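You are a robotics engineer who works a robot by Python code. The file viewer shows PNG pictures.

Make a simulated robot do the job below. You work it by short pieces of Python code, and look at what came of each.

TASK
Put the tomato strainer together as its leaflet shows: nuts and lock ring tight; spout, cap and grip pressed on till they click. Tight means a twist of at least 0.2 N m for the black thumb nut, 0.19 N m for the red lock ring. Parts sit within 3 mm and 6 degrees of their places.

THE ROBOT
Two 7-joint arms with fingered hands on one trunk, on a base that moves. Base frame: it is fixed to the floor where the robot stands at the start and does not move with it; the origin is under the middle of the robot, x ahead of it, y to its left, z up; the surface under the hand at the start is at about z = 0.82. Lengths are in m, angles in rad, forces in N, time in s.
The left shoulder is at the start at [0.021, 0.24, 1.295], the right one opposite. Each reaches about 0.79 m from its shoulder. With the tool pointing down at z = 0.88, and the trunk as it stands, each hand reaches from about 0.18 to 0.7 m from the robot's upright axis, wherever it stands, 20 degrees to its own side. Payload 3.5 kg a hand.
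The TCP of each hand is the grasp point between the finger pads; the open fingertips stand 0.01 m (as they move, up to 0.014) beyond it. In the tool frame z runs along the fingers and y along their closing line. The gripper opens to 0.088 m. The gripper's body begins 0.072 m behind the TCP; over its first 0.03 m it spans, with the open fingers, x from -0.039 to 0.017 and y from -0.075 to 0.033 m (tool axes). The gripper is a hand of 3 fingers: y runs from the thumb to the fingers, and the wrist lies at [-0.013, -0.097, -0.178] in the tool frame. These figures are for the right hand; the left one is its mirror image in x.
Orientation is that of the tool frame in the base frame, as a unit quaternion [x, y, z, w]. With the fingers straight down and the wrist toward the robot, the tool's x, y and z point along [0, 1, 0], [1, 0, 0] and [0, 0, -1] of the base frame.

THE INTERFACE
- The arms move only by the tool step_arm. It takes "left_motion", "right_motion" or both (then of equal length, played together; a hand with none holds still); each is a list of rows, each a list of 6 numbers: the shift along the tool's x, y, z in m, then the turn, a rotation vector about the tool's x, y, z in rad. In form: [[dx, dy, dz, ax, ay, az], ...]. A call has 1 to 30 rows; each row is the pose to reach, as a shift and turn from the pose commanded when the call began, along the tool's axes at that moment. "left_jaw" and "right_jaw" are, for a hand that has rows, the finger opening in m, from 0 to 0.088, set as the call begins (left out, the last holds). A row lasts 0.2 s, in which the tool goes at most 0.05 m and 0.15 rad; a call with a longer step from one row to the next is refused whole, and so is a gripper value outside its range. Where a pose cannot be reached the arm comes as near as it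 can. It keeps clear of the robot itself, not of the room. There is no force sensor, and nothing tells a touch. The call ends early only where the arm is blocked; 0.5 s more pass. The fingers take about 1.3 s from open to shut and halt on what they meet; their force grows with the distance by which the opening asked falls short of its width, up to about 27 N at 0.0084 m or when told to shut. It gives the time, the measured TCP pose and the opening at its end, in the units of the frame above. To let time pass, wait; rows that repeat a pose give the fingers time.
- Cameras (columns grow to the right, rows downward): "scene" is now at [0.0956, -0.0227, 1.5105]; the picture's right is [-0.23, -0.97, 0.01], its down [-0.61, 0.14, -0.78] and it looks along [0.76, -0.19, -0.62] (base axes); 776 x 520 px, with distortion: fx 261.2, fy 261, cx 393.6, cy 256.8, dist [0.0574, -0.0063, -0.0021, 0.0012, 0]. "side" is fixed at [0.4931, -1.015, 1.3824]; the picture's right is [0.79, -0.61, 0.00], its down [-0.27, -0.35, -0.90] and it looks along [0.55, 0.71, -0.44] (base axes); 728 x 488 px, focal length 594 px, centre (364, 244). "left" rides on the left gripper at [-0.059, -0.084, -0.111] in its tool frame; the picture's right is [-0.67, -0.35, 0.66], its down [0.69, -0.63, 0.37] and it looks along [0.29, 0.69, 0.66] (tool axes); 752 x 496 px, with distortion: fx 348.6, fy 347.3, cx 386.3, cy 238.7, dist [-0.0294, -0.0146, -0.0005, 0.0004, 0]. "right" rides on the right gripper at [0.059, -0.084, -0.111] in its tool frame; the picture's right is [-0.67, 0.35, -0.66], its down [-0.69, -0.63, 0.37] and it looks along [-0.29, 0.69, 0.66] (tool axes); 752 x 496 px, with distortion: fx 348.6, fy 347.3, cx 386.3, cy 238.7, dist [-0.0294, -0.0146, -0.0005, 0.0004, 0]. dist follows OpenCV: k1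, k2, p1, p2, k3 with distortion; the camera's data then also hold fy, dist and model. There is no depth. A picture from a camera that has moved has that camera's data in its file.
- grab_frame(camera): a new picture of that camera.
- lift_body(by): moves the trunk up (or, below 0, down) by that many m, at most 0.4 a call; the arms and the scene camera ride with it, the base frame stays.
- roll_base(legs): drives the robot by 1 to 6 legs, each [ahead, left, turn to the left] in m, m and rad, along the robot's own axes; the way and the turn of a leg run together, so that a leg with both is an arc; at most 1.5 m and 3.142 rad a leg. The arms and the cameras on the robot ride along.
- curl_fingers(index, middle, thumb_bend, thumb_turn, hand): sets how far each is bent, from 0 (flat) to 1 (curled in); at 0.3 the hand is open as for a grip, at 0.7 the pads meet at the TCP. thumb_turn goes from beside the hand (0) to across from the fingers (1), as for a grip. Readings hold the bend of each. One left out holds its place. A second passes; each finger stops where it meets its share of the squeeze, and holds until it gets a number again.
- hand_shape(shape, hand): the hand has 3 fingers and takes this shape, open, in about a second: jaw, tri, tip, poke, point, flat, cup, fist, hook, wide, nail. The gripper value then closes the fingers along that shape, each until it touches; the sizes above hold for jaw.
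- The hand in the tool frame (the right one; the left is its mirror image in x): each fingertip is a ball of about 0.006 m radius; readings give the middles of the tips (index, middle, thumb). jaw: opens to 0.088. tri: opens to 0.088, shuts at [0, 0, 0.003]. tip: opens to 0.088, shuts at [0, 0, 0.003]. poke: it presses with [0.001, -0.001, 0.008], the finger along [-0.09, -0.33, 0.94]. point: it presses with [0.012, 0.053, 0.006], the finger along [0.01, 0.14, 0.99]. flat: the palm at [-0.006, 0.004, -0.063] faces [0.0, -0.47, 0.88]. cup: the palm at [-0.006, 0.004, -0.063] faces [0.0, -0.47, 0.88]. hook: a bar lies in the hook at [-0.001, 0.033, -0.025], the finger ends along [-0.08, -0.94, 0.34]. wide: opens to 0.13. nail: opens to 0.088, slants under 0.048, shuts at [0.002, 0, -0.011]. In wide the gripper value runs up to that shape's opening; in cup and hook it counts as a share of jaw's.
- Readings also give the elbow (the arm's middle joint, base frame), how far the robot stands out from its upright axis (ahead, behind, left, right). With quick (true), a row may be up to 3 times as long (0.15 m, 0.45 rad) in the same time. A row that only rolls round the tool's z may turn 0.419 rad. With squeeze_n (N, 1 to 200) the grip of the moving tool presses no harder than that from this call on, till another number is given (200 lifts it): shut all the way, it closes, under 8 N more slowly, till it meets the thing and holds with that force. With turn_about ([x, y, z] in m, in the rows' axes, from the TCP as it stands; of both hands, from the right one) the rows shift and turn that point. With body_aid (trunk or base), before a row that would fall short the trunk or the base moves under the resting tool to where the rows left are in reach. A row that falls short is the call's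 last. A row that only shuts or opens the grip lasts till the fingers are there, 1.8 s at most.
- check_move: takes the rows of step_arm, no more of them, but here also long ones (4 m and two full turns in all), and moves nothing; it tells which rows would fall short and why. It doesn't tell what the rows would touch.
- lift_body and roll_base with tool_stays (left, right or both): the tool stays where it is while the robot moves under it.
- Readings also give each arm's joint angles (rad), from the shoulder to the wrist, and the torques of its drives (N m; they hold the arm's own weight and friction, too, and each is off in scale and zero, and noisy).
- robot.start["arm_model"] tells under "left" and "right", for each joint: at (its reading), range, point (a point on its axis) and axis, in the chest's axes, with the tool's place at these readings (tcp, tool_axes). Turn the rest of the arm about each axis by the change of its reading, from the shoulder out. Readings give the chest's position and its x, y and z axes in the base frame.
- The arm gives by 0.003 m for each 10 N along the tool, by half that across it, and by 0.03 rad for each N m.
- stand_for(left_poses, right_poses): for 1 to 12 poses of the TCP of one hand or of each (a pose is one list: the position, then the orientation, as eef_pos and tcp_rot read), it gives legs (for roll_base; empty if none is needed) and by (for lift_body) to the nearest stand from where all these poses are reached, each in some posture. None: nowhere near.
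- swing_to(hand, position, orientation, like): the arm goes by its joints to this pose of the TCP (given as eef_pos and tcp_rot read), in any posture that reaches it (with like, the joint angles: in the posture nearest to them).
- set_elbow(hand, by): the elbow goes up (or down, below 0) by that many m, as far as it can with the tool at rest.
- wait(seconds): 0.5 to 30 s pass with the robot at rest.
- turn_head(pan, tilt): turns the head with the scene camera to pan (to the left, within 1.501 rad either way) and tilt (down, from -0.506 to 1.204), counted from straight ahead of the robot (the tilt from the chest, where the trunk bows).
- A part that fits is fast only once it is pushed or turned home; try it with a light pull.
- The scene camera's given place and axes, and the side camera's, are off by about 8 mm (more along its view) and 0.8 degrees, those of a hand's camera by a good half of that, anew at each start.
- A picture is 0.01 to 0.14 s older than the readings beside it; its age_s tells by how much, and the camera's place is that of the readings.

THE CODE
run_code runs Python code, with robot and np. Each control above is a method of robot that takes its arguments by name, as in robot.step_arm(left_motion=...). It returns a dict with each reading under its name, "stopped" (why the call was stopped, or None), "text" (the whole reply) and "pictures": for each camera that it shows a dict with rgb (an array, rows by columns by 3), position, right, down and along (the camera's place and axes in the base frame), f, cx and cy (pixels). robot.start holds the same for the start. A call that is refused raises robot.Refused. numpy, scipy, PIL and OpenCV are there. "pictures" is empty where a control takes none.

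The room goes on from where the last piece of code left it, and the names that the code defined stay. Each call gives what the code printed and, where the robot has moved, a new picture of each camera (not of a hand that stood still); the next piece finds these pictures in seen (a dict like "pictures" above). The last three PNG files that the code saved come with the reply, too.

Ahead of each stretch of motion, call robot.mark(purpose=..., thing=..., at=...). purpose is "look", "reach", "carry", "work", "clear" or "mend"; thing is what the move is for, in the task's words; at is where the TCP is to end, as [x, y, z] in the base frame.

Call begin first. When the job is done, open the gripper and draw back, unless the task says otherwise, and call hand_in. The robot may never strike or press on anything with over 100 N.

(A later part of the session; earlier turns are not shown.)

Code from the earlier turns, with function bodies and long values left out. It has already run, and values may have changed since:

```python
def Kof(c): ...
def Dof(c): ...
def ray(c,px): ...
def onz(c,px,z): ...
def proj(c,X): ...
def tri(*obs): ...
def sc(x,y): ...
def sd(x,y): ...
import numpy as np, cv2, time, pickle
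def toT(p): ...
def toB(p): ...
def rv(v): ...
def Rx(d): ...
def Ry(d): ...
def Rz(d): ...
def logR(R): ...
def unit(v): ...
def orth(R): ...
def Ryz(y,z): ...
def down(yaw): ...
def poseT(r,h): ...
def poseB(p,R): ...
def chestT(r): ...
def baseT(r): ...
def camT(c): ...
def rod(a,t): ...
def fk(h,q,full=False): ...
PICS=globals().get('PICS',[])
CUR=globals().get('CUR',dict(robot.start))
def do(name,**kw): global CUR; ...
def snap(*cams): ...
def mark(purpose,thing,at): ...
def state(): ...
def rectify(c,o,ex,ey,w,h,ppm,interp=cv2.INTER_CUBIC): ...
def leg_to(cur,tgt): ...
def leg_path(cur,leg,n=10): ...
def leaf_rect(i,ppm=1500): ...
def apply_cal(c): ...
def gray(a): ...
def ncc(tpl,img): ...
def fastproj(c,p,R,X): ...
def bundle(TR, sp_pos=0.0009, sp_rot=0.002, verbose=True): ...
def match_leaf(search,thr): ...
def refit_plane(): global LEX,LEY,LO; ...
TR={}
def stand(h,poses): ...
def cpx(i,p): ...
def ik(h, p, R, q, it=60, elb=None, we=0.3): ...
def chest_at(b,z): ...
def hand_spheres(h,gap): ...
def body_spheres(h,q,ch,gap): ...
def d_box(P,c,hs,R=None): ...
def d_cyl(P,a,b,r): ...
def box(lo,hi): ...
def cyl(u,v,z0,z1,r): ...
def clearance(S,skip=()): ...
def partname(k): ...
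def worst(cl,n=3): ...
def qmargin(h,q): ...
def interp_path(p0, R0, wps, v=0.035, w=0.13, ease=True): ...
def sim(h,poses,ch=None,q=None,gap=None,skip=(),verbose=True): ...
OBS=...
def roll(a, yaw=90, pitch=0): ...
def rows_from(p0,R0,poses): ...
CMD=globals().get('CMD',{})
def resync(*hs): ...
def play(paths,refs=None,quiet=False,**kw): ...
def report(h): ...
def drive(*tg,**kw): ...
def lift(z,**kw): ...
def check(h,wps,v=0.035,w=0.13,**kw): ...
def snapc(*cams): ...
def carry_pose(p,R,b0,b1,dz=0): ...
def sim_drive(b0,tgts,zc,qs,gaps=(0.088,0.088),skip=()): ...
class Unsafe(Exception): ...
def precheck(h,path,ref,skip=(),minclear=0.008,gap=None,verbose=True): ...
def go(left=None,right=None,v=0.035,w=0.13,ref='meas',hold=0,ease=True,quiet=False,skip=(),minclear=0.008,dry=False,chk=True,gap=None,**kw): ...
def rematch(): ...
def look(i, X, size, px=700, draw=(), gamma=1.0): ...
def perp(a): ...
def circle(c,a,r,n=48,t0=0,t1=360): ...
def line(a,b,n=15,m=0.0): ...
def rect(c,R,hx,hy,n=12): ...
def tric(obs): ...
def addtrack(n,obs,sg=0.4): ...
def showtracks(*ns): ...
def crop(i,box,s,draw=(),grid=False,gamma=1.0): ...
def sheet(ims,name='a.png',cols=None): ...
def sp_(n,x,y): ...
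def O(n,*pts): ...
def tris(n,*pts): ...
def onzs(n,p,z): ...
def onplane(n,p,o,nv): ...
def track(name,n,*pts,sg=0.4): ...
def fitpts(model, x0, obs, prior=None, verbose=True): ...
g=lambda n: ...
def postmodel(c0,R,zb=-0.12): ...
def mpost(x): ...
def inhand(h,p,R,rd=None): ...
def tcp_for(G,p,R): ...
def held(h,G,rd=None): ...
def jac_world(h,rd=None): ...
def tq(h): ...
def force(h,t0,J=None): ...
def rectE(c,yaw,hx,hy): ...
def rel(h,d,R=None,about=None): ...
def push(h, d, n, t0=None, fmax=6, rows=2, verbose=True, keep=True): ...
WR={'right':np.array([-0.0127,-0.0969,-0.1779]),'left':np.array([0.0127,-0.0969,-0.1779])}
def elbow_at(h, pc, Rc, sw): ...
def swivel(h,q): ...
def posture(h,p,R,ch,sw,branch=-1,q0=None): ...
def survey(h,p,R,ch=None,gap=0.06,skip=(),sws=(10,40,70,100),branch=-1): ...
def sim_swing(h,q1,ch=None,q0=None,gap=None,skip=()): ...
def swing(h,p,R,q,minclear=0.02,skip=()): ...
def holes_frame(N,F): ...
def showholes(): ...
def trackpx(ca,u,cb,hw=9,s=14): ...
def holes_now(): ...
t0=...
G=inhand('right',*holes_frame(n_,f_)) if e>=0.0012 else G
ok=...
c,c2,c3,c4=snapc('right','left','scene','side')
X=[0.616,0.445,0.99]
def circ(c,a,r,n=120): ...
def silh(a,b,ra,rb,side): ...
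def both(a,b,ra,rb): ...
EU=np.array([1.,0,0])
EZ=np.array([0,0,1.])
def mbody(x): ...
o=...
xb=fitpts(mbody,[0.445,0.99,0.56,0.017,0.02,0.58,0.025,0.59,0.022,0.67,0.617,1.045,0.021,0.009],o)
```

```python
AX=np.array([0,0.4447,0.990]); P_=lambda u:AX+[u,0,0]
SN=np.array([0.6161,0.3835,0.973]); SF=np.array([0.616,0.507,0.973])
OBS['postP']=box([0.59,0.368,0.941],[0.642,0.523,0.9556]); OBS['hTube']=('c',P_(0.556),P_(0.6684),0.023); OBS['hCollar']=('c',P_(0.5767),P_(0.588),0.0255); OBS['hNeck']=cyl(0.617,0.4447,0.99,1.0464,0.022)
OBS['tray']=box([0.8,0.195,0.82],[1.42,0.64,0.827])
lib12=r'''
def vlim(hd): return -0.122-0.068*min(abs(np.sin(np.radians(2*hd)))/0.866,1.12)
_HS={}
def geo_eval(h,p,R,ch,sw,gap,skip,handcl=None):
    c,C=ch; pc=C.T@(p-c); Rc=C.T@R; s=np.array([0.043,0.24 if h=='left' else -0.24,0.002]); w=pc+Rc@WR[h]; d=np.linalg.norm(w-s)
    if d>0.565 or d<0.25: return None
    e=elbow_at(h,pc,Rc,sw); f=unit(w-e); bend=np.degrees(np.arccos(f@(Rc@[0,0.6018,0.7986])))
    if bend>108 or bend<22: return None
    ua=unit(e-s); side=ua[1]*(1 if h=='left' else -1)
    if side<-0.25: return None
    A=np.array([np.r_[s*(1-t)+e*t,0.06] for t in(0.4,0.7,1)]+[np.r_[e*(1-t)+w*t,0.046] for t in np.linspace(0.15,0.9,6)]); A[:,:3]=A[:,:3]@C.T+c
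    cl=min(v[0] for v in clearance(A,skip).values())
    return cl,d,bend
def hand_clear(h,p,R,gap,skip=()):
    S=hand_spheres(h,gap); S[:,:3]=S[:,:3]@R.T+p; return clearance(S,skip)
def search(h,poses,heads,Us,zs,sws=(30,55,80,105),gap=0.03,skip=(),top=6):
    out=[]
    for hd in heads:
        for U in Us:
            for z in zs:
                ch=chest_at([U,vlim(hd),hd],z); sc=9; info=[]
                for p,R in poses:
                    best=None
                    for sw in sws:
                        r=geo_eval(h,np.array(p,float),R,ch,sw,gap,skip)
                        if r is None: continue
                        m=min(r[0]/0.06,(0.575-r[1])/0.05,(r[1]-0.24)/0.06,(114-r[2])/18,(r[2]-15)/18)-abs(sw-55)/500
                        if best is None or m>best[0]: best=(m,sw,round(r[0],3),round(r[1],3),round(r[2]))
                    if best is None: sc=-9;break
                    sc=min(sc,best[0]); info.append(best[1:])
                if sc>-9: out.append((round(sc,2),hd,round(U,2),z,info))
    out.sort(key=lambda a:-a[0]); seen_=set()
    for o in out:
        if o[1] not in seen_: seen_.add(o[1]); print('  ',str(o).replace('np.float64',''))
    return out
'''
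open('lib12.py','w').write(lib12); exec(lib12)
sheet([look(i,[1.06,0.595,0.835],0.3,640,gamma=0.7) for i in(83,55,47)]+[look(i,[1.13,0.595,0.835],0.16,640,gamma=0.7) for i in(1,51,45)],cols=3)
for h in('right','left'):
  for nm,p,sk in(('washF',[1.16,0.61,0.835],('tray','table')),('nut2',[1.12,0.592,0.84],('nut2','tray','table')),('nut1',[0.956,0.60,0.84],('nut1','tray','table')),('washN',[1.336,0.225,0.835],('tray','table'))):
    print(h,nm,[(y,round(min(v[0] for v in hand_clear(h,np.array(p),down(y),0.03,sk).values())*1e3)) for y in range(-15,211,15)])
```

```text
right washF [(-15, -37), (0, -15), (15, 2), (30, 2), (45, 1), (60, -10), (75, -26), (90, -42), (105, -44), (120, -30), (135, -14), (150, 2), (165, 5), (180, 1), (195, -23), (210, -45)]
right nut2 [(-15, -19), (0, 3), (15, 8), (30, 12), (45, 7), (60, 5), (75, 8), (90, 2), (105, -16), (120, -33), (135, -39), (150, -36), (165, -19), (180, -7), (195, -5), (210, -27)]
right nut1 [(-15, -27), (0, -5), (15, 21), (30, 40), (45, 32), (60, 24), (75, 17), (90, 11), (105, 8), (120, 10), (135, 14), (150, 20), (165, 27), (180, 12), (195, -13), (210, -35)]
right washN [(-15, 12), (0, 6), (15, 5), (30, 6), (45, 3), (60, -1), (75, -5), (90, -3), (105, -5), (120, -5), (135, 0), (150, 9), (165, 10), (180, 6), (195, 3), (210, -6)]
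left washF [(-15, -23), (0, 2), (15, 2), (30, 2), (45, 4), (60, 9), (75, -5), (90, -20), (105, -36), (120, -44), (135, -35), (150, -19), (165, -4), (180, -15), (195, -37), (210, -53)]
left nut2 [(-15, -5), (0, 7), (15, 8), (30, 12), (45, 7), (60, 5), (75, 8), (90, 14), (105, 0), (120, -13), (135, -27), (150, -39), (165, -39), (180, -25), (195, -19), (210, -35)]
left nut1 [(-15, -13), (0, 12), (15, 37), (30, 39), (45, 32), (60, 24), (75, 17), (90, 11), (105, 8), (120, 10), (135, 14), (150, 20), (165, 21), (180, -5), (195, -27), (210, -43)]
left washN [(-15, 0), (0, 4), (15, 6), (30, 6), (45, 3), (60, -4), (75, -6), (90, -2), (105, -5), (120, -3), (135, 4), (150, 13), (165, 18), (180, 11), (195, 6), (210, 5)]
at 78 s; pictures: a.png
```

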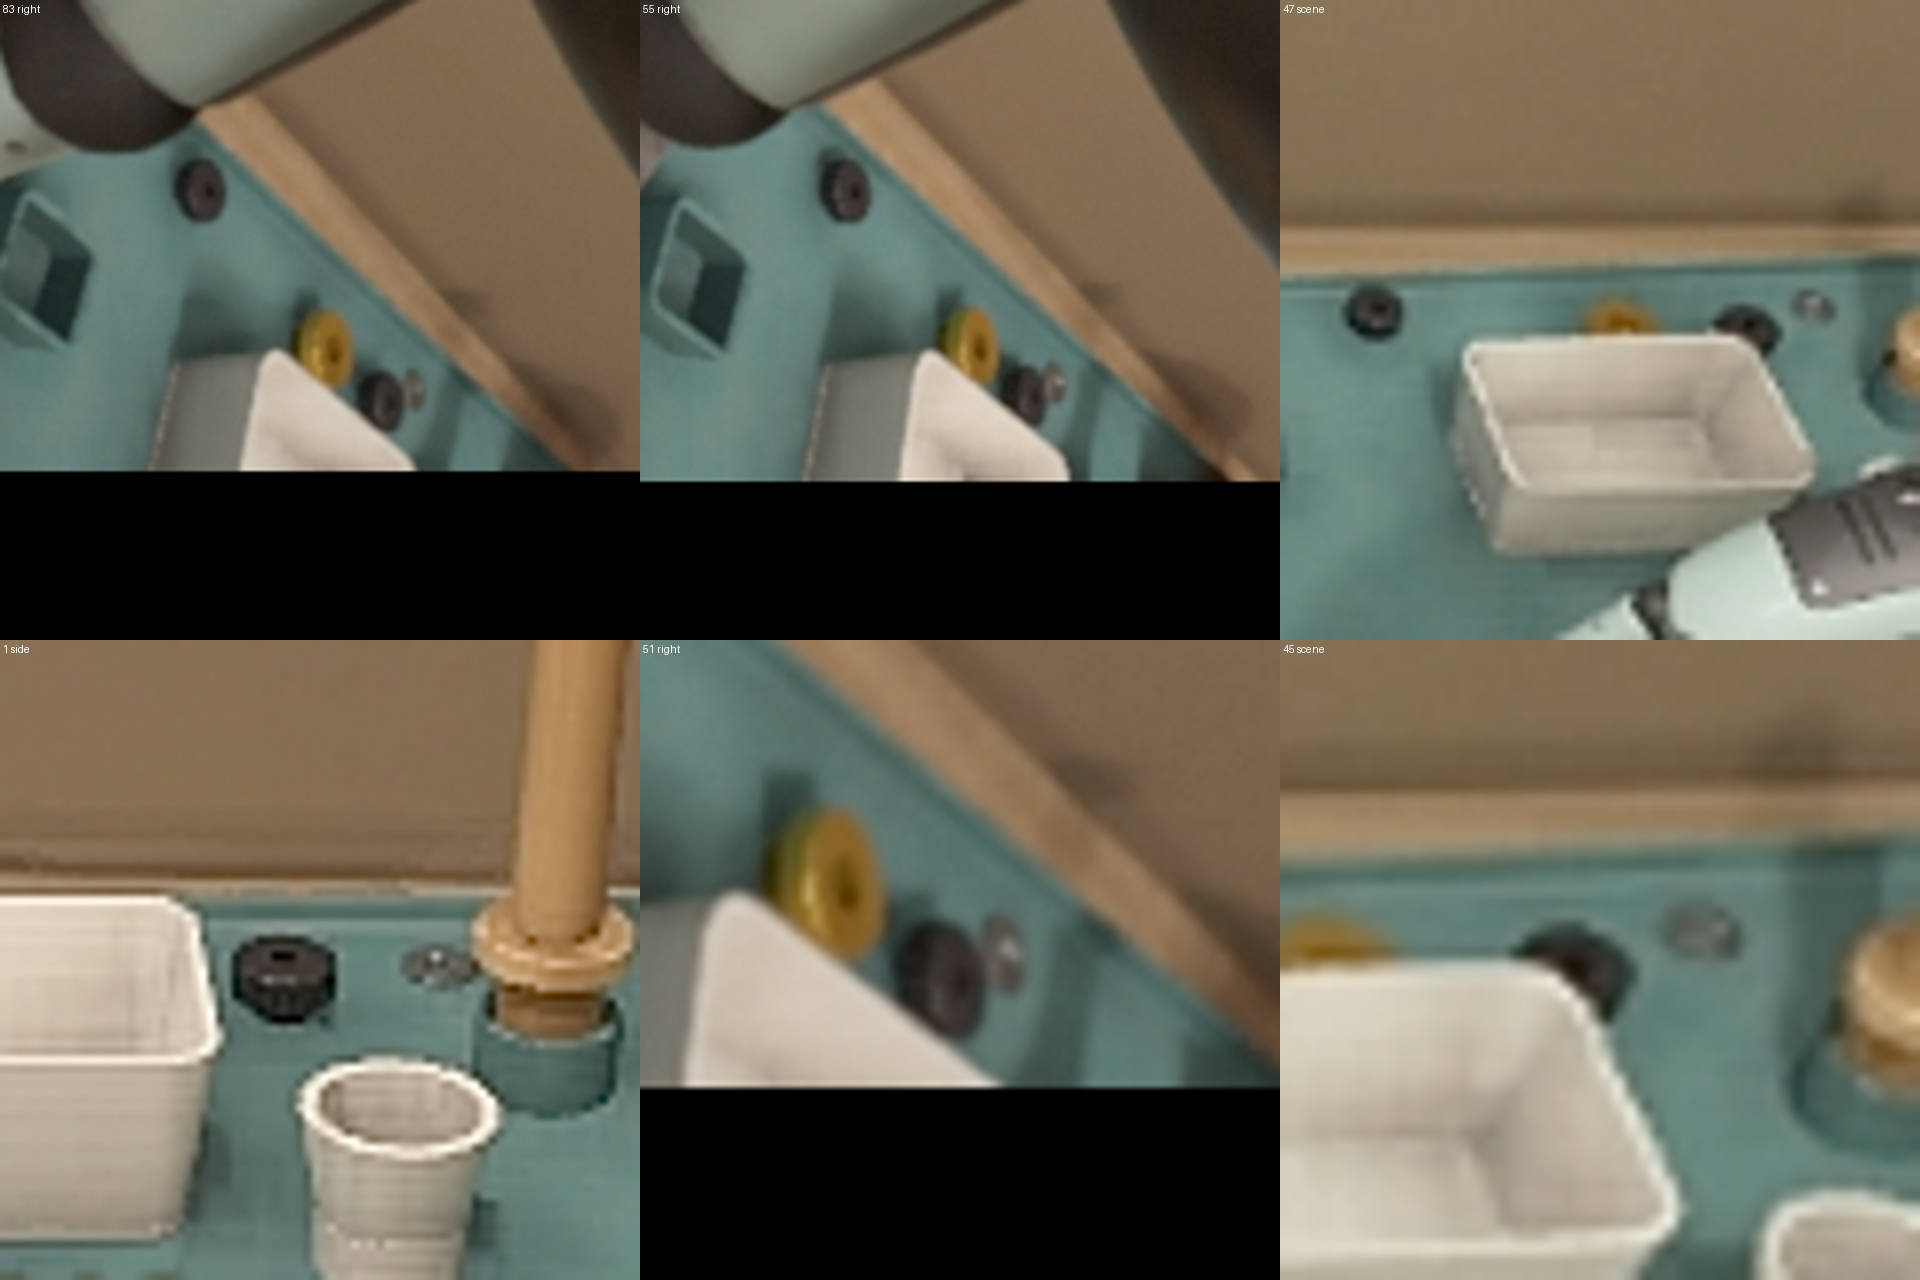

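```python
track('nut1','a',(209,190),(855,190),(1375,308)); track('bush','a',(335,350),(981,346),(848,890)); track('nut2','a',(388,402),(1033,395),(1750,324),(284,957),(959,985))
track('washerF','a',(414,388),(1053,383),(1813,305),(441,967),(1003,954),(1702,932))
bundle(TR,0.0005,0.001,verbose=False); showtracks('nut1','bush','nut2','washerF','washerN','pusher','hopper','screen','grip','ring','cup','spout','cap','gasket','pin','hub','shaft','tip')
print('wall',onz(PICS[47],[(520,243),(600,243),(300,242)],0.82), 'rim',onzs('a',(1780,261),0.835),onzs('a',(1400,275),0.835))
def upd():
    X=g('nut1'); OBS['nut1']=cyl(X[0],X[1],0.82,X[2],0.013); X=g('nut2'); OBS['nut2']=cyl(X[0],X[1],0.82,X[2],0.013); X=g('bush'); OBS['bush']=cyl(X[0],X[1],0.82,X[2],0.017)
    X=g('pusher'); OBS['pusher']=cyl(X[0],X[1],0.82,X[2]+0.003,0.0115); OBS['pusherB']=cyl(X[0],X[1],0.82,0.868,0.02)
    X=g('screen'); OBS['screen']=cyl(X[0],X[1],0.82,X[2],0.017); OBS['screenB']=cyl(X[0],X[1],0.82,0.88,0.025)
    X=g('grip'); OBS['grip']=cyl(X[0],X[1],0.82,X[2],0.0115); X=g('ring'); OBS['ring']=cyl(X[0],X[1],0.82,X[2],0.032)
upd()
for h in('right','left'):
  for nm,p,sk,ys in(('washF',g('washerF')+[0,0,0.004],('tray','table'),(0,15,30,45,60,75,150,165)),('washN',g('washerN')+[0,0,0.004],('tray','table'),(30,45,60,90,120,135,150,165,180))):
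    for y in ys: print(h,nm,y,worst(hand_clear(h,np.array(p),down(y),0.03,sk)))
```

```text
nut1 [0.9541 0.5984 0.8427] [2.2 1.6 2. ] {83: 0.1, 55: 0.3, 47: 0.3}
bush [1.0521 0.5787 0.8523] [20.   8.8 13.3] {83: 0.1, 55: 0.3, 51: 0.3}
nut2 [1.1189 0.5863 0.8416] [1.  0.9 0.8] {83: 0.4, 55: 0.3, 47: 0.4, 1: 0.1, 51: 0.3}
washerF [1.161 0.611 0.828] [1.  0.9 0.9] {8: 0.1, 1: 0.4, 83: 0.3, 55: 0.5, 47: 0.3, 51: 0.1, 45: 0.3}
washerN [1.3361 0.2248 0.8286] [1.3 1.3 1.2] {11: 0.1, 8: 0.2, 0: 0.1, 1: 0.0}
pusher [1.1805 0.5522 0.9757] [1.3 2.  1.1] {11: 0.1, 8: 0.2, 0: 0.1, 1: 0.2}
hopper [1.3059 0.545  0.9292] [3.2 4.6 2.6] {11: 0.2, 8: 0.6, 0: 0.4, 1: 0.6}
screen [1.3334 0.2931 0.9569] [1.3 1.4 1. ] {11: 0.1, 8: 0.3, 0: 0.3, 1: 0.2}
grip [1.3961 0.2508 0.8851] [1.6 1.7 1.4] {8: 0.2, 0: 0.4, 1: 0.1}
ring [1.2503 0.2524 0.8456] [1.3 1.5 1.3] {11: 0.4, 8: 0.4, 1: 0.4}
cup [1.15   0.2444 0.8917] [1.  1.2 1.1] {11: 0.2, 8: 0.3, 0: 0.3, 1: 0.0}
spout [1.1368 0.4667 0.8663] [1.1 1.8 1.3] {11: 0.3, 8: 0.2, 0: 0.2, 1: 0.2}
cap [1.0884 0.3159 0.8392] [1.  1.7 1.4] {11: 0.1, 8: 0.4, 1: 0.2}
gasket [1.3124 0.4107 0.8308] [1.5 1.8 1.4] {11: 0.3, 8: 0.0, 0: 0.2, 1: 0.2}
pin [1.2231 0.4101 0.8648] [1.3 2.  1.4] {11: 0.3, 8: 0.2, 1: 0.1}
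hub [1.1825 0.3226 0.8429] [5.1 3.7 4. ] {11: 0.2, 8: 0.2, 0: 0.3}
shaft [1.1388 0.3986 0.8432] [1.2 1.9 1.4] {11: 0.3, 8: 0.1, 1: 0.2}
tip [0.8759 0.3872 0.8441] [1.8 3.9 2.9] {11: 0.5, 0: 0.4, 1: 0.2}
wall [[1.1539 0.6701 0.82  ]
 [1.4376 0.668  0.82  ]
 [0.3324 0.6754 0.82  ]] rim [1.1517 0.6348 0.835 ] [0.973  0.6261 0.835 ]
right washF 0 wall/cam -16 nut2/thumb 9 pusher/palm 17
right washF 15 nut2/thumb 5 wall/cam 10 pusher/palm 13
right washF 30 nut2/thumb 3 pusher/palm 10 pusherB/thumb 31
right washF 45 pusher/palm 2 nut2/thumb 5 pusherB/thumb 23
right washF 60 pusher/wrist -11 nut2/thumb 9 pusherB/thumb 15
right washF 75 pusher/wrist -27 pusherB/thumb 8 nut2/thumb 14
right washF 150 pusher/wrist 4 hopperA/wrist 7 pusherB/thumb 12
right washF 165 hopperA/cam 3 nut2/finger 9 pusher/wrist 18
right washN 30 grip/finger 7 screenB/finger 16 screen/finger 22
right washN 45 grip/finger 4 screenB/finger 6 screen/finger 14
right washN 60 screenB/finger -2 screen/finger 6 grip/finger 8
right washN 90 screenB/finger -3 screen/finger 5 grip/finger 24
right washN 120 screenB/finger -6 screen/finger 2 ring/finger 26
right washN 135 screenB/finger -0 screen/finger 8 ring/finger 22
right washN 150 screenB/finger 9 screen/finger 16 ring/finger 21
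right washN 165 grip/thumb 16 screen/palm 17 screenB/finger 19
right washN 180 grip/thumb 9 screen/palm 14 ring/finger 20
left washF 0 wall/wrist 1 nut2/thumb 9 pusherB/finger 23
left washF 15 nut2/thumb 5 wall/wrist 27 pusher/finger 29
left washF 30 nut2/thumb 3 wall/finger 28 pusherB/thumb 31
left washF 45 nut2/thumb 5 wall/finger 23 pusherB/thumb 23
left washF 60 nut2/thumb 9 pusher/wrist 10 pusherB/thumb 15
left washF 75 pusher/wrist -5 pusherB/thumb 8 nut2/thumb 14
left washF 150 pusher/wrist -18 hopperA/cam 6 pusherB/thumb 12
left washF 165 pusher/palm -2 nut2/finger 6 hopperA/wrist 7
left washN 30 grip/finger 6 screenB/finger 12 screen/finger 18
left washN 45 screenB/finger 2 grip/finger 6 screen/finger 10
left washN 60 screenB/finger -5 screen/finger 3 grip/finger 11
left washN 90 screenB/finger -2 screen/finger 6 grip/finger 28
left washN 120 screenB/finger -3 screen/finger 5 ring/finger 23
left washN 135 screenB/finger 4 screen/finger 12 ring/finger 20
left washN 150 screenB/finger 13 ring/finger 20 screen/finger 20
left washN 165 grip/thumb 18 ring/finger 22 screenB/finger 23
left washN 180 grip/thumb 10 ring/finger 21 screen/finger 30
at 78 s; pictures: none, as the robot has not moved
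```

```python
OBS['wall']=box([-1,0.671,0],[2,0.9,2.5]); OBS['bush']=cyl(1.063,0.584,0.82,0.848,0.017)
zs=(1.1,1.17,1.24,1.31,1.375)
for h,y0 in(('right',180),('left',0)):
    for nm,S_ in(('N',SN),('F',SF)):
        p=np.array([S_[0],S_[1],0.968])
        print(h,nm,[(y-y0,round(min(v[0] for v in hand_clear(h,p,down(y),0.026,('postP',)).values())*1e3)) for y in range(y0-45,y0+46,15)])
        search(h,[(p,down(y0-25)),(p,down(y0+25))],(90,120,150,180) if h=='right' else(0,30,60,90),np.arange(0.5,1.3,0.05) if h=='right' else np.arange(0.0,0.8,0.05),zs)
print('left washF'); search('left',[([1.161,0.611,0.835],down(35))],(0,30,45,60,90),np.arange(0.6,1.4,0.05),zs)
print('right washN'); search('right',[([1.336,0.225,0.835],down(165))],(45,60,90,120,150,180),np.arange(0.8,1.5,0.05),zs)
print('right nut1'); search('right',[([0.954,0.598,0.835],down(150))],(90,120,150,180),np.arange(0.8,1.5,0.05),zs)
print('left nut2'); o=search('left',[([1.119,0.586,0.835],down(30))],(0,30,45,60,90),np.arange(0.6,1.4,0.05),zs)
```

```text
right N [(-45, -3), (-30, 3), (-15, 7), (0, 5), (15, 3), (30, 2), (45, -1)]
   (1.5, 180, (1.0), 1.375, [(80, 0.095, (0.437), 44), (80, 0.093, (0.492), 46)])
   (1.42, 150, (0.85), 1.24, [(80, 0.088, (0.406), 53), (105, 0.093, (0.479), 49)])
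   (1.3, 120, (0.7), 1.17, [(80, 0.081, (0.423), 58), (80, 0.084, (0.502), 75)])
   (1.18, 90, (0.55), 1.1, [(105, 0.077, (0.428), 49), (80, 0.079, (0.51), 89)])
right F [(-45, 4), (-30, 14), (-15, 22), (0, 20), (15, 12), (30, 6), (45, 3)]
   (1.48, 180, (0.75), 1.31, [(80, 0.094, (0.396), 45), (55, 0.089, (0.473), 86)])
   ((1.15), 150, (0.65), 1.1, [(105, 0.092, (0.433), 46), (80, 0.076, (0.515), 90)])
left N [(-45, 0), (-30, 2), (-15, 3), (0, 6), (15, 9), (30, 4), (45, -3)]
   (1.26, 0, (0.15), 1.24, [(105, 0.095, (0.483), 41), (105, 0.082, (0.424), 43)])
   ((1.1), 30, (0.35), 1.24, [(105, 0.089, (0.496), 50), (105, 0.076, (0.425), 37)])
   ((0.93), 60, (0.55), 1.24, [(105, 0.082, (0.517), 62), (105, 0.067, (0.439), 34)])
   ((0.72), 90, (0.75), 1.24, [(105, 0.068, (0.534), 76), (105, 0.053, (0.453), 38)])
left F [(-45, 2), (-30, 8), (-15, 15), (0, 21), (15, 20), (30, 13), (45, 5)]
   (1.42, 0, (0.65), 1.24, [(105, 0.091, (0.475), 77), (105, 0.093, (0.404), 42)])
   (0.74, 30, (0.6), 1.24, [(80, 0.047, (0.534), 83), (105, 0.097, (0.453), 36)])
left washF
   (1.26, 0, (0.85), 1.17, [(55, 0.075, (0.506), 52)])
   ((1.0), 30, (1.15), 1.1, [(55, 0.066, (0.525), 63)])
   ((0.32), 45, (1.2), 1.1, [(55, 0.063, (0.559), 63)])
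right washN
   (1.76, 120, (1.2), 1.375, [(55, 0.106, (0.46), 47)])
   (1.76, 150, (1.3), 1.31, [(55, 0.106, (0.352), 50)])
   (1.75, 90, (1.2), 1.31, [(55, 0.105, (0.434), 51)])
   (1.66, 60, (1.15), 1.1, [(105, 0.106, (0.481), 51)])
   ((0.87), 180, (1.0), 1.24, [(105, 0.084, (0.526), 84)])
   ((0.29), 45, (1.1), 1.1, [(80, 0.099, (0.558), 75)])
right nut1
   (1.38, 180, (0.9), 1.17, [(55, 0.083, (0.506), 69)])
   ((1.04), 150, (0.95), 1.1, [(80, 0.069, (0.52), 54)])
left nut2
   (1.67, 0, (1.0), 1.24, [(55, 0.1, (0.487), 53)])
   ((1.34), 30, (1.1), 1.1, [(55, 0.088, (0.508), 65)])
   ((0.66), 45, (1.15), 1.1, [(55, 0.093, (0.542), 65)])
at 78 s; pictures: none, as the robot has not moved
```

```python
def best_orient(h,p,skip,ys,rs=(0,),ps=(0,),gap=0.03,n=5):
    out=[]
    for y in ys:
        for r_ in rs:
            for pi_ in ps:
                cl=hand_clear(h,np.array(p),roll(r_,y,pi_),gap,skip); out.append((min(v[0] for v in cl.values()),y,r_,pi_,worst(cl)))
    out.sort(key=lambda a:-a[0])
    for o in out[:n]: print('  ',o[1:])
print('washF'); best_orient('right',g('washerF')+[0,0,0.008],('tray','table'),range(140,181,5),(-10,-5,0,5,10))
best_orient('right',g('washerF')+[0,0,0.008],('tray','table'),range(10,61,5),(-10,-5,0,5,10),n=3)
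print('nut2'); best_orient('right',[1.119,0.586,0.838],('tray','table','nut2'),range(60,211,10),(-10,0,10),gap=0.034,n=8)
print('washN');
for hd in(90,120,135,150,165):
    o=search('right',[([1.336,0.225,0.835],down(165)),([1.336,0.225,0.95],down(165))],(hd,),np.arange(0.85,1.11,0.05),(1.24,1.295))
print('studs'); 
for U in np.arange(0.75,1.01,0.05):
    o=search('right',[([0.616,0.3835,0.968],down(155)),([0.616,0.3835,0.968],down(205)),([0.616,0.507,0.968],down(155)),([0.616,0.507,0.968],down(205))],(180,),[U],zs)
```

```text
washF
   (160, -5, 0, 'wall/wrist 11 hopperA/cam 12 nut2/finger 13')
   (155, -5, 0, 'hopperA/wrist 11 pusher/cam 13 nut2/finger 15')
   (160, 0, 0, 'hopperA/cam 10 nut2/finger 12 pusher/wrist 14')
   (150, -5, 0, 'pusher/cam 9 hopperA/wrist 9 wall/finger 16')
   (155, 0, 0, 'pusher/wrist 9 hopperA/wrist 11 nut2/finger 14')
   (60, 10, 0, 'nut2/thumb 9 wall/finger 9 pusher/wrist 10')
   (55, 10, 0, 'nut2/thumb 8 wall/finger 9 pusher/palm 15')
   (50, 5, 0, 'nut2/thumb 7 pusher/palm 8 wall/finger 12')
nut2
   (100, 10, 0, 'dish/thumb 10 pusher/wrist 17 bush/finger 26')
   (110, 10, 0, 'pusher/wrist 7 dish/thumb 15 bush/finger 21')
   (90, 0, 0, 'pusher/wrist 6 dish/thumb 11 pusherB/thumb 30')
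   (80, 0, 0, 'dish/thumb 6 pusher/palm 13 bush/thumb 31')
   (90, 10, 0, 'dish/thumb 5 pusher/palm 26 bush/finger 31')
   (70, -10, 0, 'pusher/palm 2 dish/thumb 6 bush/thumb 28')
   (60, -10, 0, 'dish/thumb 1 pusher/palm 5 bush/thumb 24')
   (70, 0, 0, 'dish/thumb 1 pusher/palm 19 bush/thumb 27')
washN
   (1.72, 90, (1.1), 1.295, [(55, 0.103, (0.432), 62), (55, 0.17, (0.367), 74)])
   ((1.68), 120, (1.1), 1.295, [(80, 0.105, (0.41), 48), (55, 0.169, (0.341), 78)])
   (1.63, 135, (1.05), 1.295, [(80, 0.101, (0.428), 60), (80, 0.175, (0.362), 68)])
   (1.62, 150, (1.1), 1.295, [(80, 0.1, (0.409), 62), (80, 0.174, (0.34), 70)])
   (1.55, 165, (1.1), 1.24, [(105, 0.099, (0.401), 58), (105, 0.177, (0.349), 65)])
studs
   ((1.29), 180, (0.75), 1.375, [(80, 0.084, (0.333), 39), (80, 0.091, (0.397), 59), (55, 0.088, (0.43), 56), (55, 0.09, (0.501), 81)])
   ((1.34), 180, (0.8), 1.375, [(80, 0.088, (0.342), 40), (80, 0.091, (0.405), 54), (55, 0.09, (0.437), 53), (55, 0.088, (0.508), 78)])
   ((1.22), 180, (0.85), 1.31, [(55, 0.082, (0.313), 62), (80, 0.09, (0.382), 55), (80, 0.097, (0.414), 44), (55, 0.086, (0.49), 79)])
   ((1.39), 180, (0.9), 1.31, [(80, 0.093, (0.336), 50), (80, 0.09, (0.402), 53), (80, 0.098, (0.432), 43), (55, 0.085, (0.506), 76)])
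   (1.37, 180, (0.95), 1.24, [(55, 0.086, (0.328), 73), (80, 0.089, (0.397), 56), (80, 0.097, (0.426), 50), (55, 0.082, (0.501), 79)])
   (1.33, 180, (1.0), 1.1, [(80, 0.093, (0.335), 68), (105, 0.091, (0.403), 49), (80, 0.094, (0.431), 60), (55, 0.08, (0.506), 87)])
at 78 s; pictures: none, as the robot has not moved
```

```python
def base_clear(b0,tgts):
    b=np.array(b0,float); m=9
    for t in tgts:
        for bb in leg_path(b,leg_to(b,t),25): m=min(m,vlim(bb[2])-bb[1])
        b=np.array(t,float)
    print('base margin %.3f'%m); return m
def safe_drive(*tg,minclear=0.02,skip=(),**kw):
    b0=baseT(CUR); zc=CUR['chest position'][2]; W={}
    for h in('left','right'):
        q=np.array(CUR[h+'_joint angles']); b=b0.copy(); W={}
        for t in tg:
            for bb in leg_path(b,leg_to(b,t),25):
                for k,v in clearance(body_spheres(h,q,chest_at(bb,zc),CUR[h+'_finger_gap']),skip).items():
                    if k not in W or v[0]<W[k][0]: W[k]=v
            b=np.array(t,float)
        print('drive',h,worst(W))
        if min(v[0] for v in W.values())<minclear: raise Unsafe('drive')
    if base_clear(b0,tg)<-0.012: raise Unsafe('base')
    return drive(*tg,**kw)
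OBS['fridge']=box([-1.2,-0.9,0],[-0.42,0.3,2.0])
bA=[1.08,-0.205,135]; b0=baseT(CUR)
pR,RR=carry_pose(np.array([1.336,0.225,1.04]),down(165),bA,b0); print(pR)
paths=go(right=[(np.array([0.85,0.33,1.10]),down(105)),(pR,RR)],left=[(np.array([0.42,0.33,1.18]),roll(10,80,15))],dry=True)
base_clear(b0,[[0.80,-0.22,100],bA])
ch=chest_at(bA,1.296); survey('right',[1.336,0.225,0.835],down(165),ch,0.03,('tray','table'));
bB=[0.92,-0.125,180]; survey('right',[0.616,0.507,0.97],down(180),chest_at(bB,1.296),0.03,('postP',));
```

```text
[ 1.1641 -0.0032  1.04  ]
left n 22 err 0.0000 margin j4 0.29 | q [ 0.54  1.3  -0.31  2.22  1.36 -1.28  1.23] elb [0.16  0.007 1.245] | leaflet/thumb 76 hTube/finger 141 hCollar/finger 156 hNeck/finger 158
right n 22 err 0.0000 margin j4 0.04 | q [-0.82  0.62  0.97  2.17  2.17 -1.76 -0.36] elb [ 1.085 -0.323  1.149] | hNeck/finger 33 hTube/finger 68 hCollar/finger 75 leaflet/thumb 104
base margin 0.005
 sw 10 -> 9 err 0.000 q [-0.12 -0.01  1.32  1.77  1.67 -2.38 -0.81] m j2 0.39 grip/thumb 17 screen/palm 17 screenB/finger 19
 sw 40 -> 39 err 0.000 q [-0.46  0.17  0.89  1.76  1.7  -1.85 -0.88] m j2 0.57 grip/thumb 17 screen/palm 17 screenB/finger 19
 sw 70 -> 69 err 0.000 q [-0.7   0.48  0.53  1.74  1.79 -1.33 -0.96] m j1 0.45 grip/thumb 17 screen/palm 17 screenB/finger 19
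 sw 100 -> 99 err 0.000 q [-0.85  0.85  0.22  1.73  1.98 -0.82 -1.13] m j1 0.30 grip/thumb 17 screen/palm 17 screenB/finger 19
 sw 10 -> 9 err 0.000 q [ 0.12  0.54  1.04  1.49  1.37 -1.96 -0.22] m j6 0.90 hCollar/finger 21 hNeck/finger 23 hTube/finger 23
 sw 40 -> 39 err 0.000 q [-0.14  0.76  0.73  1.48  1.54 -1.58 -0.17] m j1 1.01 hCollar/finger 21 hNeck/finger 23 hTube/finger 23
 sw 70 -> 69 err 0.000 q [-0.36  1.05  0.45  1.47  1.71 -1.15 -0.2 ] m j1 0.79 hCollar/finger 21 hNeck/finger 23 hTube/finger 23
 sw 100 -> 99 err 0.000 q [-0.52  1.38  0.16  1.46  2.   -0.71 -0.35] m j1 0.63 hCollar/finger 21 hNeck/finger 23 hTube/finger 23
at 78 s; pictures: scene, side
```

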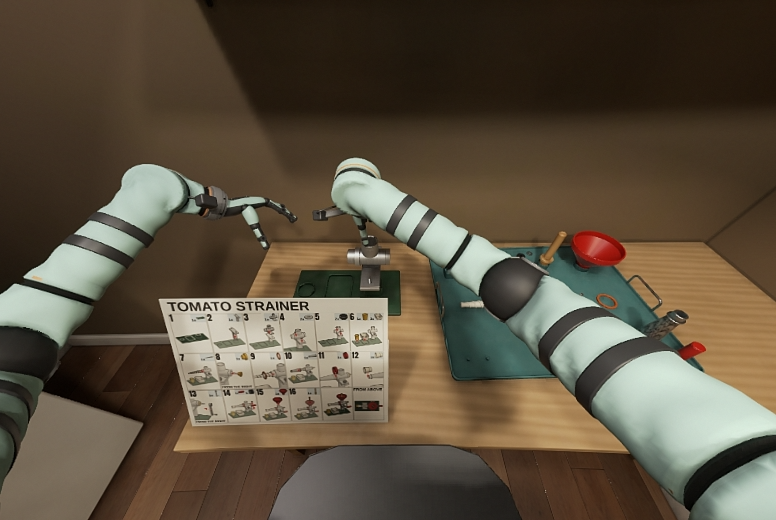

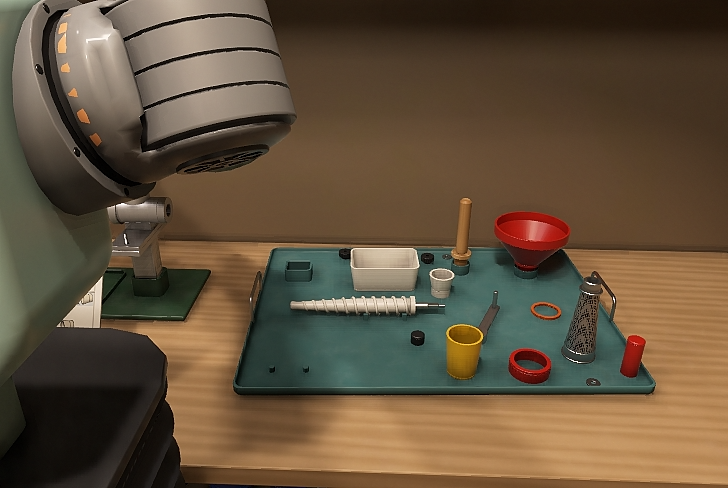

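```python
bA=[1.15,-0.2,120]
pR,RR=carry_pose(np.array([1.336,0.225,1.04]),down(165),bA,b0); print(pR)
mark('reach','washer',[1.336,0.225,0.835])
go(right=[(np.array([0.85,0.34,1.095]),down(110)),(pR,RR)],left=[(np.array([0.42,0.35,1.18]),roll(10,80,15))],v=0.045)
do('hand_shape',shape='nail',hand='right')
safe_drive([0.85,-0.21,100],bA); state()
print(CUR['right_fingertips'])
c,c3=snapc('right','scene')
```

```text
[1.0523 0.1485 1.04  ]
left n 14 err 0.0000 margin j4 0.37 | q [ 0.6   1.26 -0.35  2.15  1.35 -1.28  1.19] elb [0.167 0.022 1.24 ] | leaflet/thumb 85 hTube/finger 142 hCollar/finger 157 hNeck/finger 159
right n 14 err 0.0000 margin j4 0.23 | q [-0.39  0.96  0.44  2.23  1.92 -1.57 -0.08] elb [ 1.167 -0.186  1.144] | hNeck/finger 33 hTube/finger 67 hCollar/finger 75 leaflet/thumb 108
left t 81.9 [0.4218 0.3488 1.1787] dp [ 1.8 -1.2 -1.3] dr [ 4. -5.  1.] gap 0.0876 elb [0.168 0.018 1.233] q [ 0.58  1.25 -0.32  2.14  1.35 -1.28  1.18] chz 1.298
right t 81.9 [1.0549 0.1546 1.0384] dp [ 2.7  6.1 -1.6] dr [-0. -3.  5.] gap 0.0694 elb [ 1.175 -0.183  1.147] q [-0.36  0.98  0.41  2.21  1.91 -1.56 -0.09] chz 1.298
drive left leaflet/thumb 72 hNeck/finger 212 hTube/finger 214
drive right screen/finger 85 wallR/upper 137 cup/finger 146
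base margin 0.005
base [  1.1505  -0.2119 119.7568]
t 86.5 base [  1.1505  -0.2119 119.7568] chest [ 1.1637 -0.2278  1.2971] pitch 1.2 travel [-0.371, 0.083] out [0.541, 0.263, 0.581, 0.567]
left [0.6899 0.0808 1.1789] y [-0.3707  0.8932  0.2545] z [ 0.0711  0.3005 -0.9511] gap 0.0876 jaw elb [ 0.635  -0.3311  1.237 ] q [ 0.58  1.25 -0.33  2.14  1.36 -1.29  1.18]
right [1.3367 0.2264 1.0364] y [-0.967   0.2548  0.0025] z [-0.0028 -0.0006 -1.    ] gap 0.0881 nail elb [ 1.6052 -0.0071  1.1459] q [-0.36  0.98  0.41  2.21  1.91 -1.55 -0.09]
[[0.0012, 0.0498, 0.0018], [-0.0078, -0.0027, -0.0401], [0.0001, -0.05, 0.0015]]
pics [('right', 87), ('scene', 88)]
at 86 s; pictures: scene, right, left, side
```

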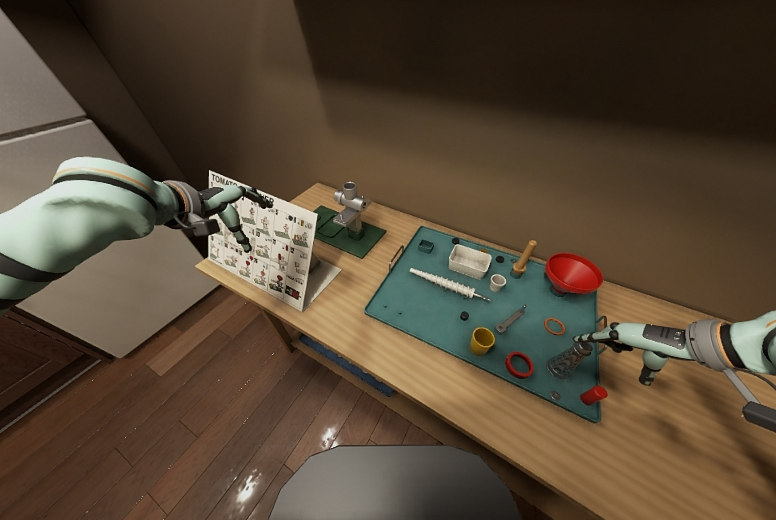

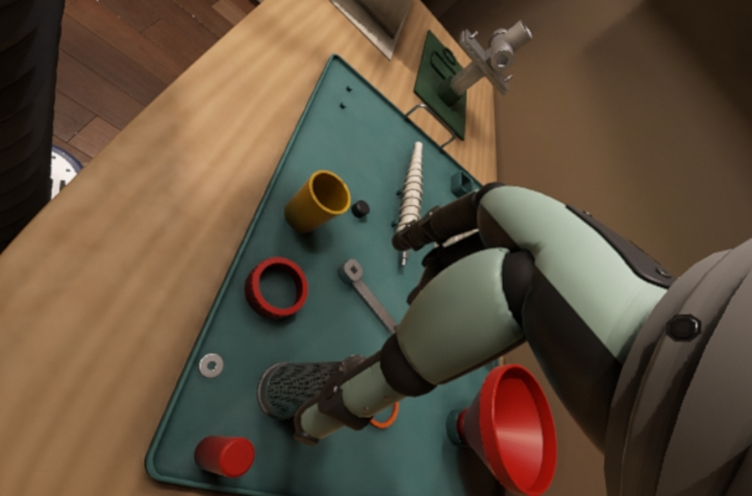

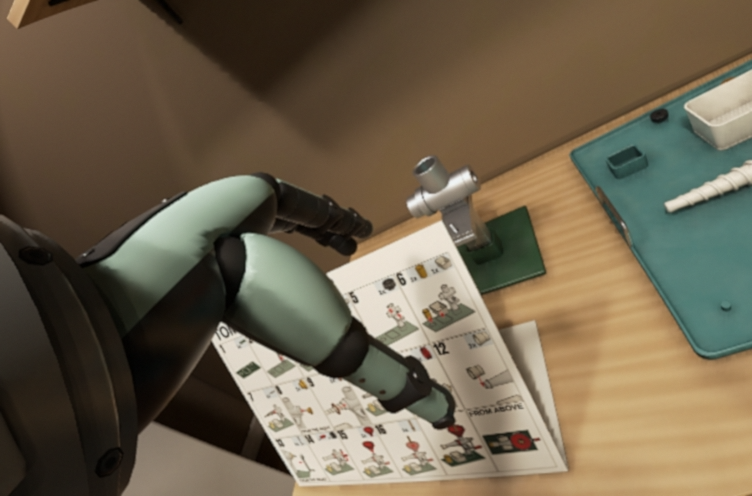

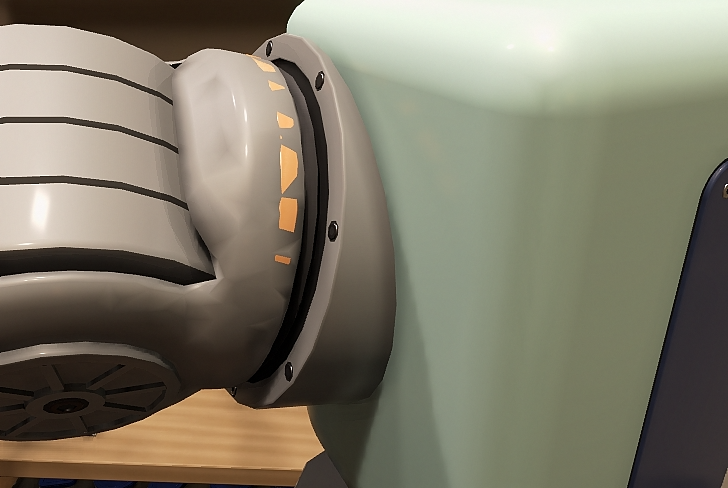

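```python
W0=g('washerN').copy()
go(right=[(np.array([W0[0],W0[1],0.865]),down(165))],right_jaw=0.028,v=0.03,gap=0.04); print(CUR['right_fingertips'],CUR['right_bend'])
c,=snapc('right')
def tips(h,rd=None):
    rd=rd or CUR; t,T=poseT(rd,h); return t+np.array(rd[h+'_fingertips'])@T.T
sheet([look(87,W0,0.05,500,[circle(W0,EZ,0.009)]),look(c,W0,0.05,500,[circle(W0,EZ,0.009)]),crop(c,(200,180,480,460),1.78,[tips('right')],gamma=0.6)])
```

```text
right n 7 err 0.0000 margin j4 0.33 | q [-0.32  0.59  0.2   1.87  1.56 -1.42 -0.56] elb [ 1.538 -0.055  1.058] | screen/palm 17 screenB/finger 23 grip/thumb 24 tray/finger 29
right t 88.9 [1.3352 0.2256 0.8677] dp [-0.8  0.8  2.7] dr [1. 2. 4.] gap 0.0294 elb [ 1.54  -0.055  1.06 ] q [-0.33  0.61  0.2   1.88  1.57 -1.41 -0.56] chz 1.296
[[0.001, 0.0209, -0.0115], [-0.0067, -0.0028, -0.0391], [0.0011, -0.0211, -0.0103]] [0.68, 0.93, 0.5, 1.0]
pics [('right', 89)]
at 89 s; pictures: scene, right, side, a.png
```

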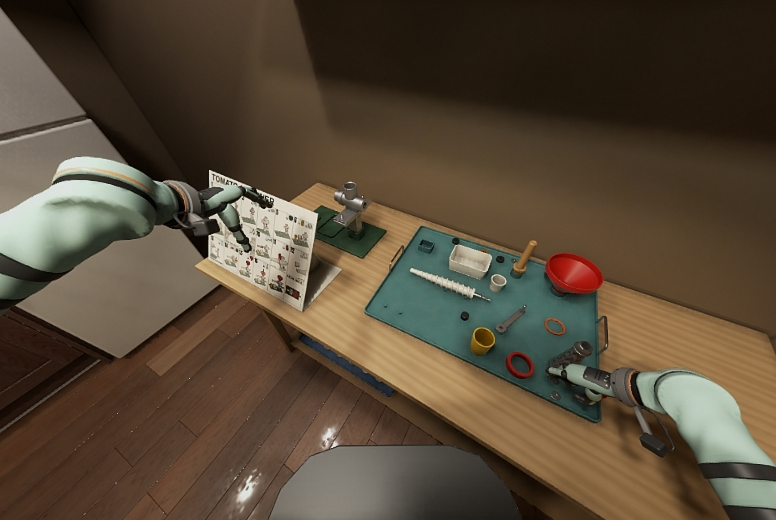

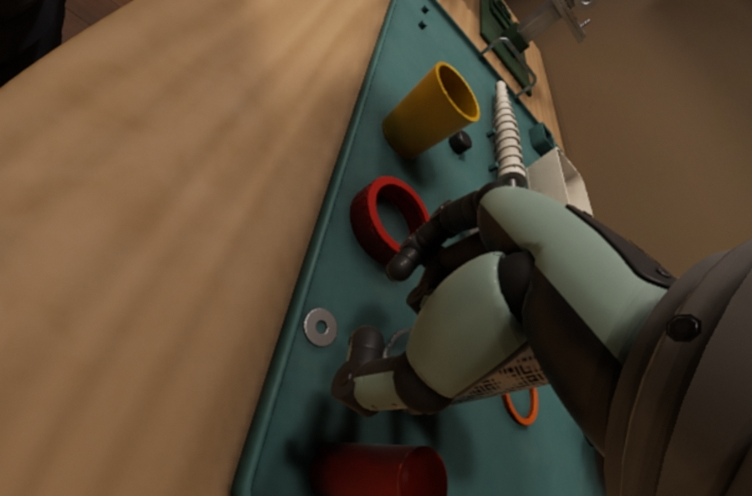

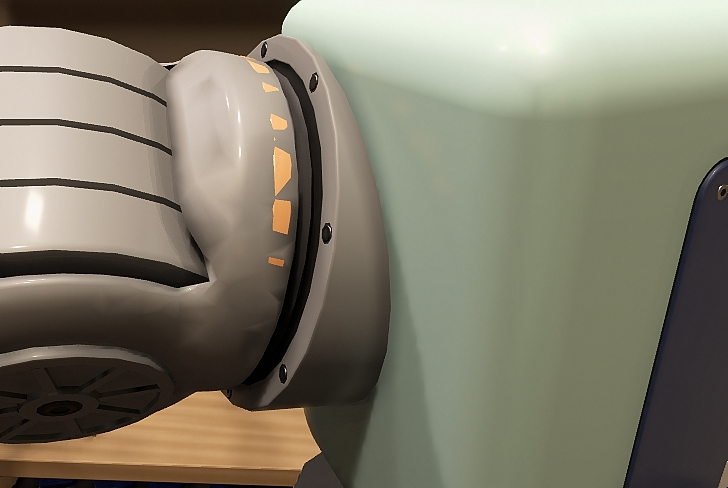

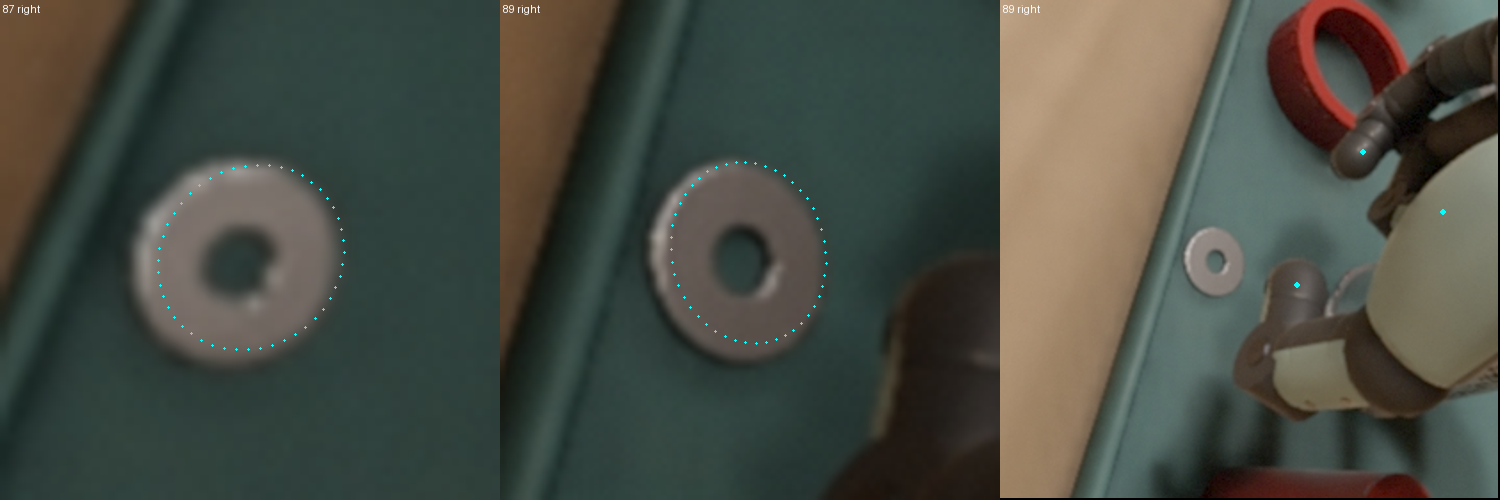

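```python
track('washerN','a',(242,266),(745,263)); bundle(TR,0.0005,0.001,verbose=False); showtracks('washerN')
W0=tris('a',(242,266),(745,263)); print(W0); W0=onzs('a',(745,263),g('washerN')[2]); W0=onz(PICS[89],sp_('a',745,263)[1],g('washerN')[2]); print(W0)
Rw=down(165); ft=np.array(CUR['right_fingertips']); mid=(ft[0]+ft[2])/2; print(mid)
ZT=0.8265
go(right=[(np.array([W0[0],W0[1],ZT+0.012])-Rw@mid,Rw)],v=0.015,skip=('tray','table'),gap=0.04,hold=1)
tp=tips('right'); print((tp[0]+tp[2])/2-W0)
t0=tq('right'); c1,=snapc('right')
e=(tp[0]+tp[2])/2-W0; CMD['right']=(CMD['right'][0],CMD['right'][1])
go(right=[rel('right',[-e[0],-e[1],-0.003])],ref='cmd',chk=False,quiet=True); t0=tq('right')
ok=push('right',[0,0,-0.0075],5,t0,fmax=2.5,rows=1,keep=False)
tp=tips('right'); print(tp,(tp[0]+tp[2])/2-W0)
c,=snapc('right')
sheet([crop(k,(280,220,460,420),4,[tips('right',k['rd']),circle(W0,EZ,0.01)],gamma=0.6) for k in(c1,c)])
```

```text
washerN [1.337  0.2248 0.828 ] [0.5 0.5 0.8] {11: 0.1, 8: 0.3, 0: 0.1, 1: 0.3, 87: 0.1, 89: 0.0}
(array([1.3371, 0.2247, 0.8282]), [0.0, 0.1])
[1.337  0.2249 0.828 ]
[ 0.0011 -0.0001 -0.0109]
right n 5 err 0.0000 margin j4 0.67 | q [-0.3   0.55  0.17  1.74  1.53 -1.35 -0.69] elb [ 1.523 -0.057  1.049] | grip/thumb 13 screenB/finger 16 screen/palm 16 ring/finger 18
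right t 90.0 [1.3394 0.2265 0.8265] dp [ 2.2  0.6 -1.1] dr [ 4.  2. -4.] gap 0.0294 elb [ 1.523 -0.057  1.048] q [-0.3   0.54  0.18  1.74  1.53 -1.36 -0.7 ] chz 1.296
[0.0023 0.0005 0.0094]
pics [('right', 90)]
0 moved [ 0.8 -1.1 -1.4] F [-0.5 -0.9 -1.8] gap 0.0294
1 moved [ 0.3 -0.4 -1.4] F [ 0.2 -2.2 -3.9] gap 0.0291
[[1.3146 0.2307 0.8323]
 [1.3395 0.2319 0.8599]
 [1.355  0.2202 0.8324]] [-0.0022  0.0006  0.0044]
pics [('right', 91)]
at 92 s; pictures: scene, right, side, a.png
```

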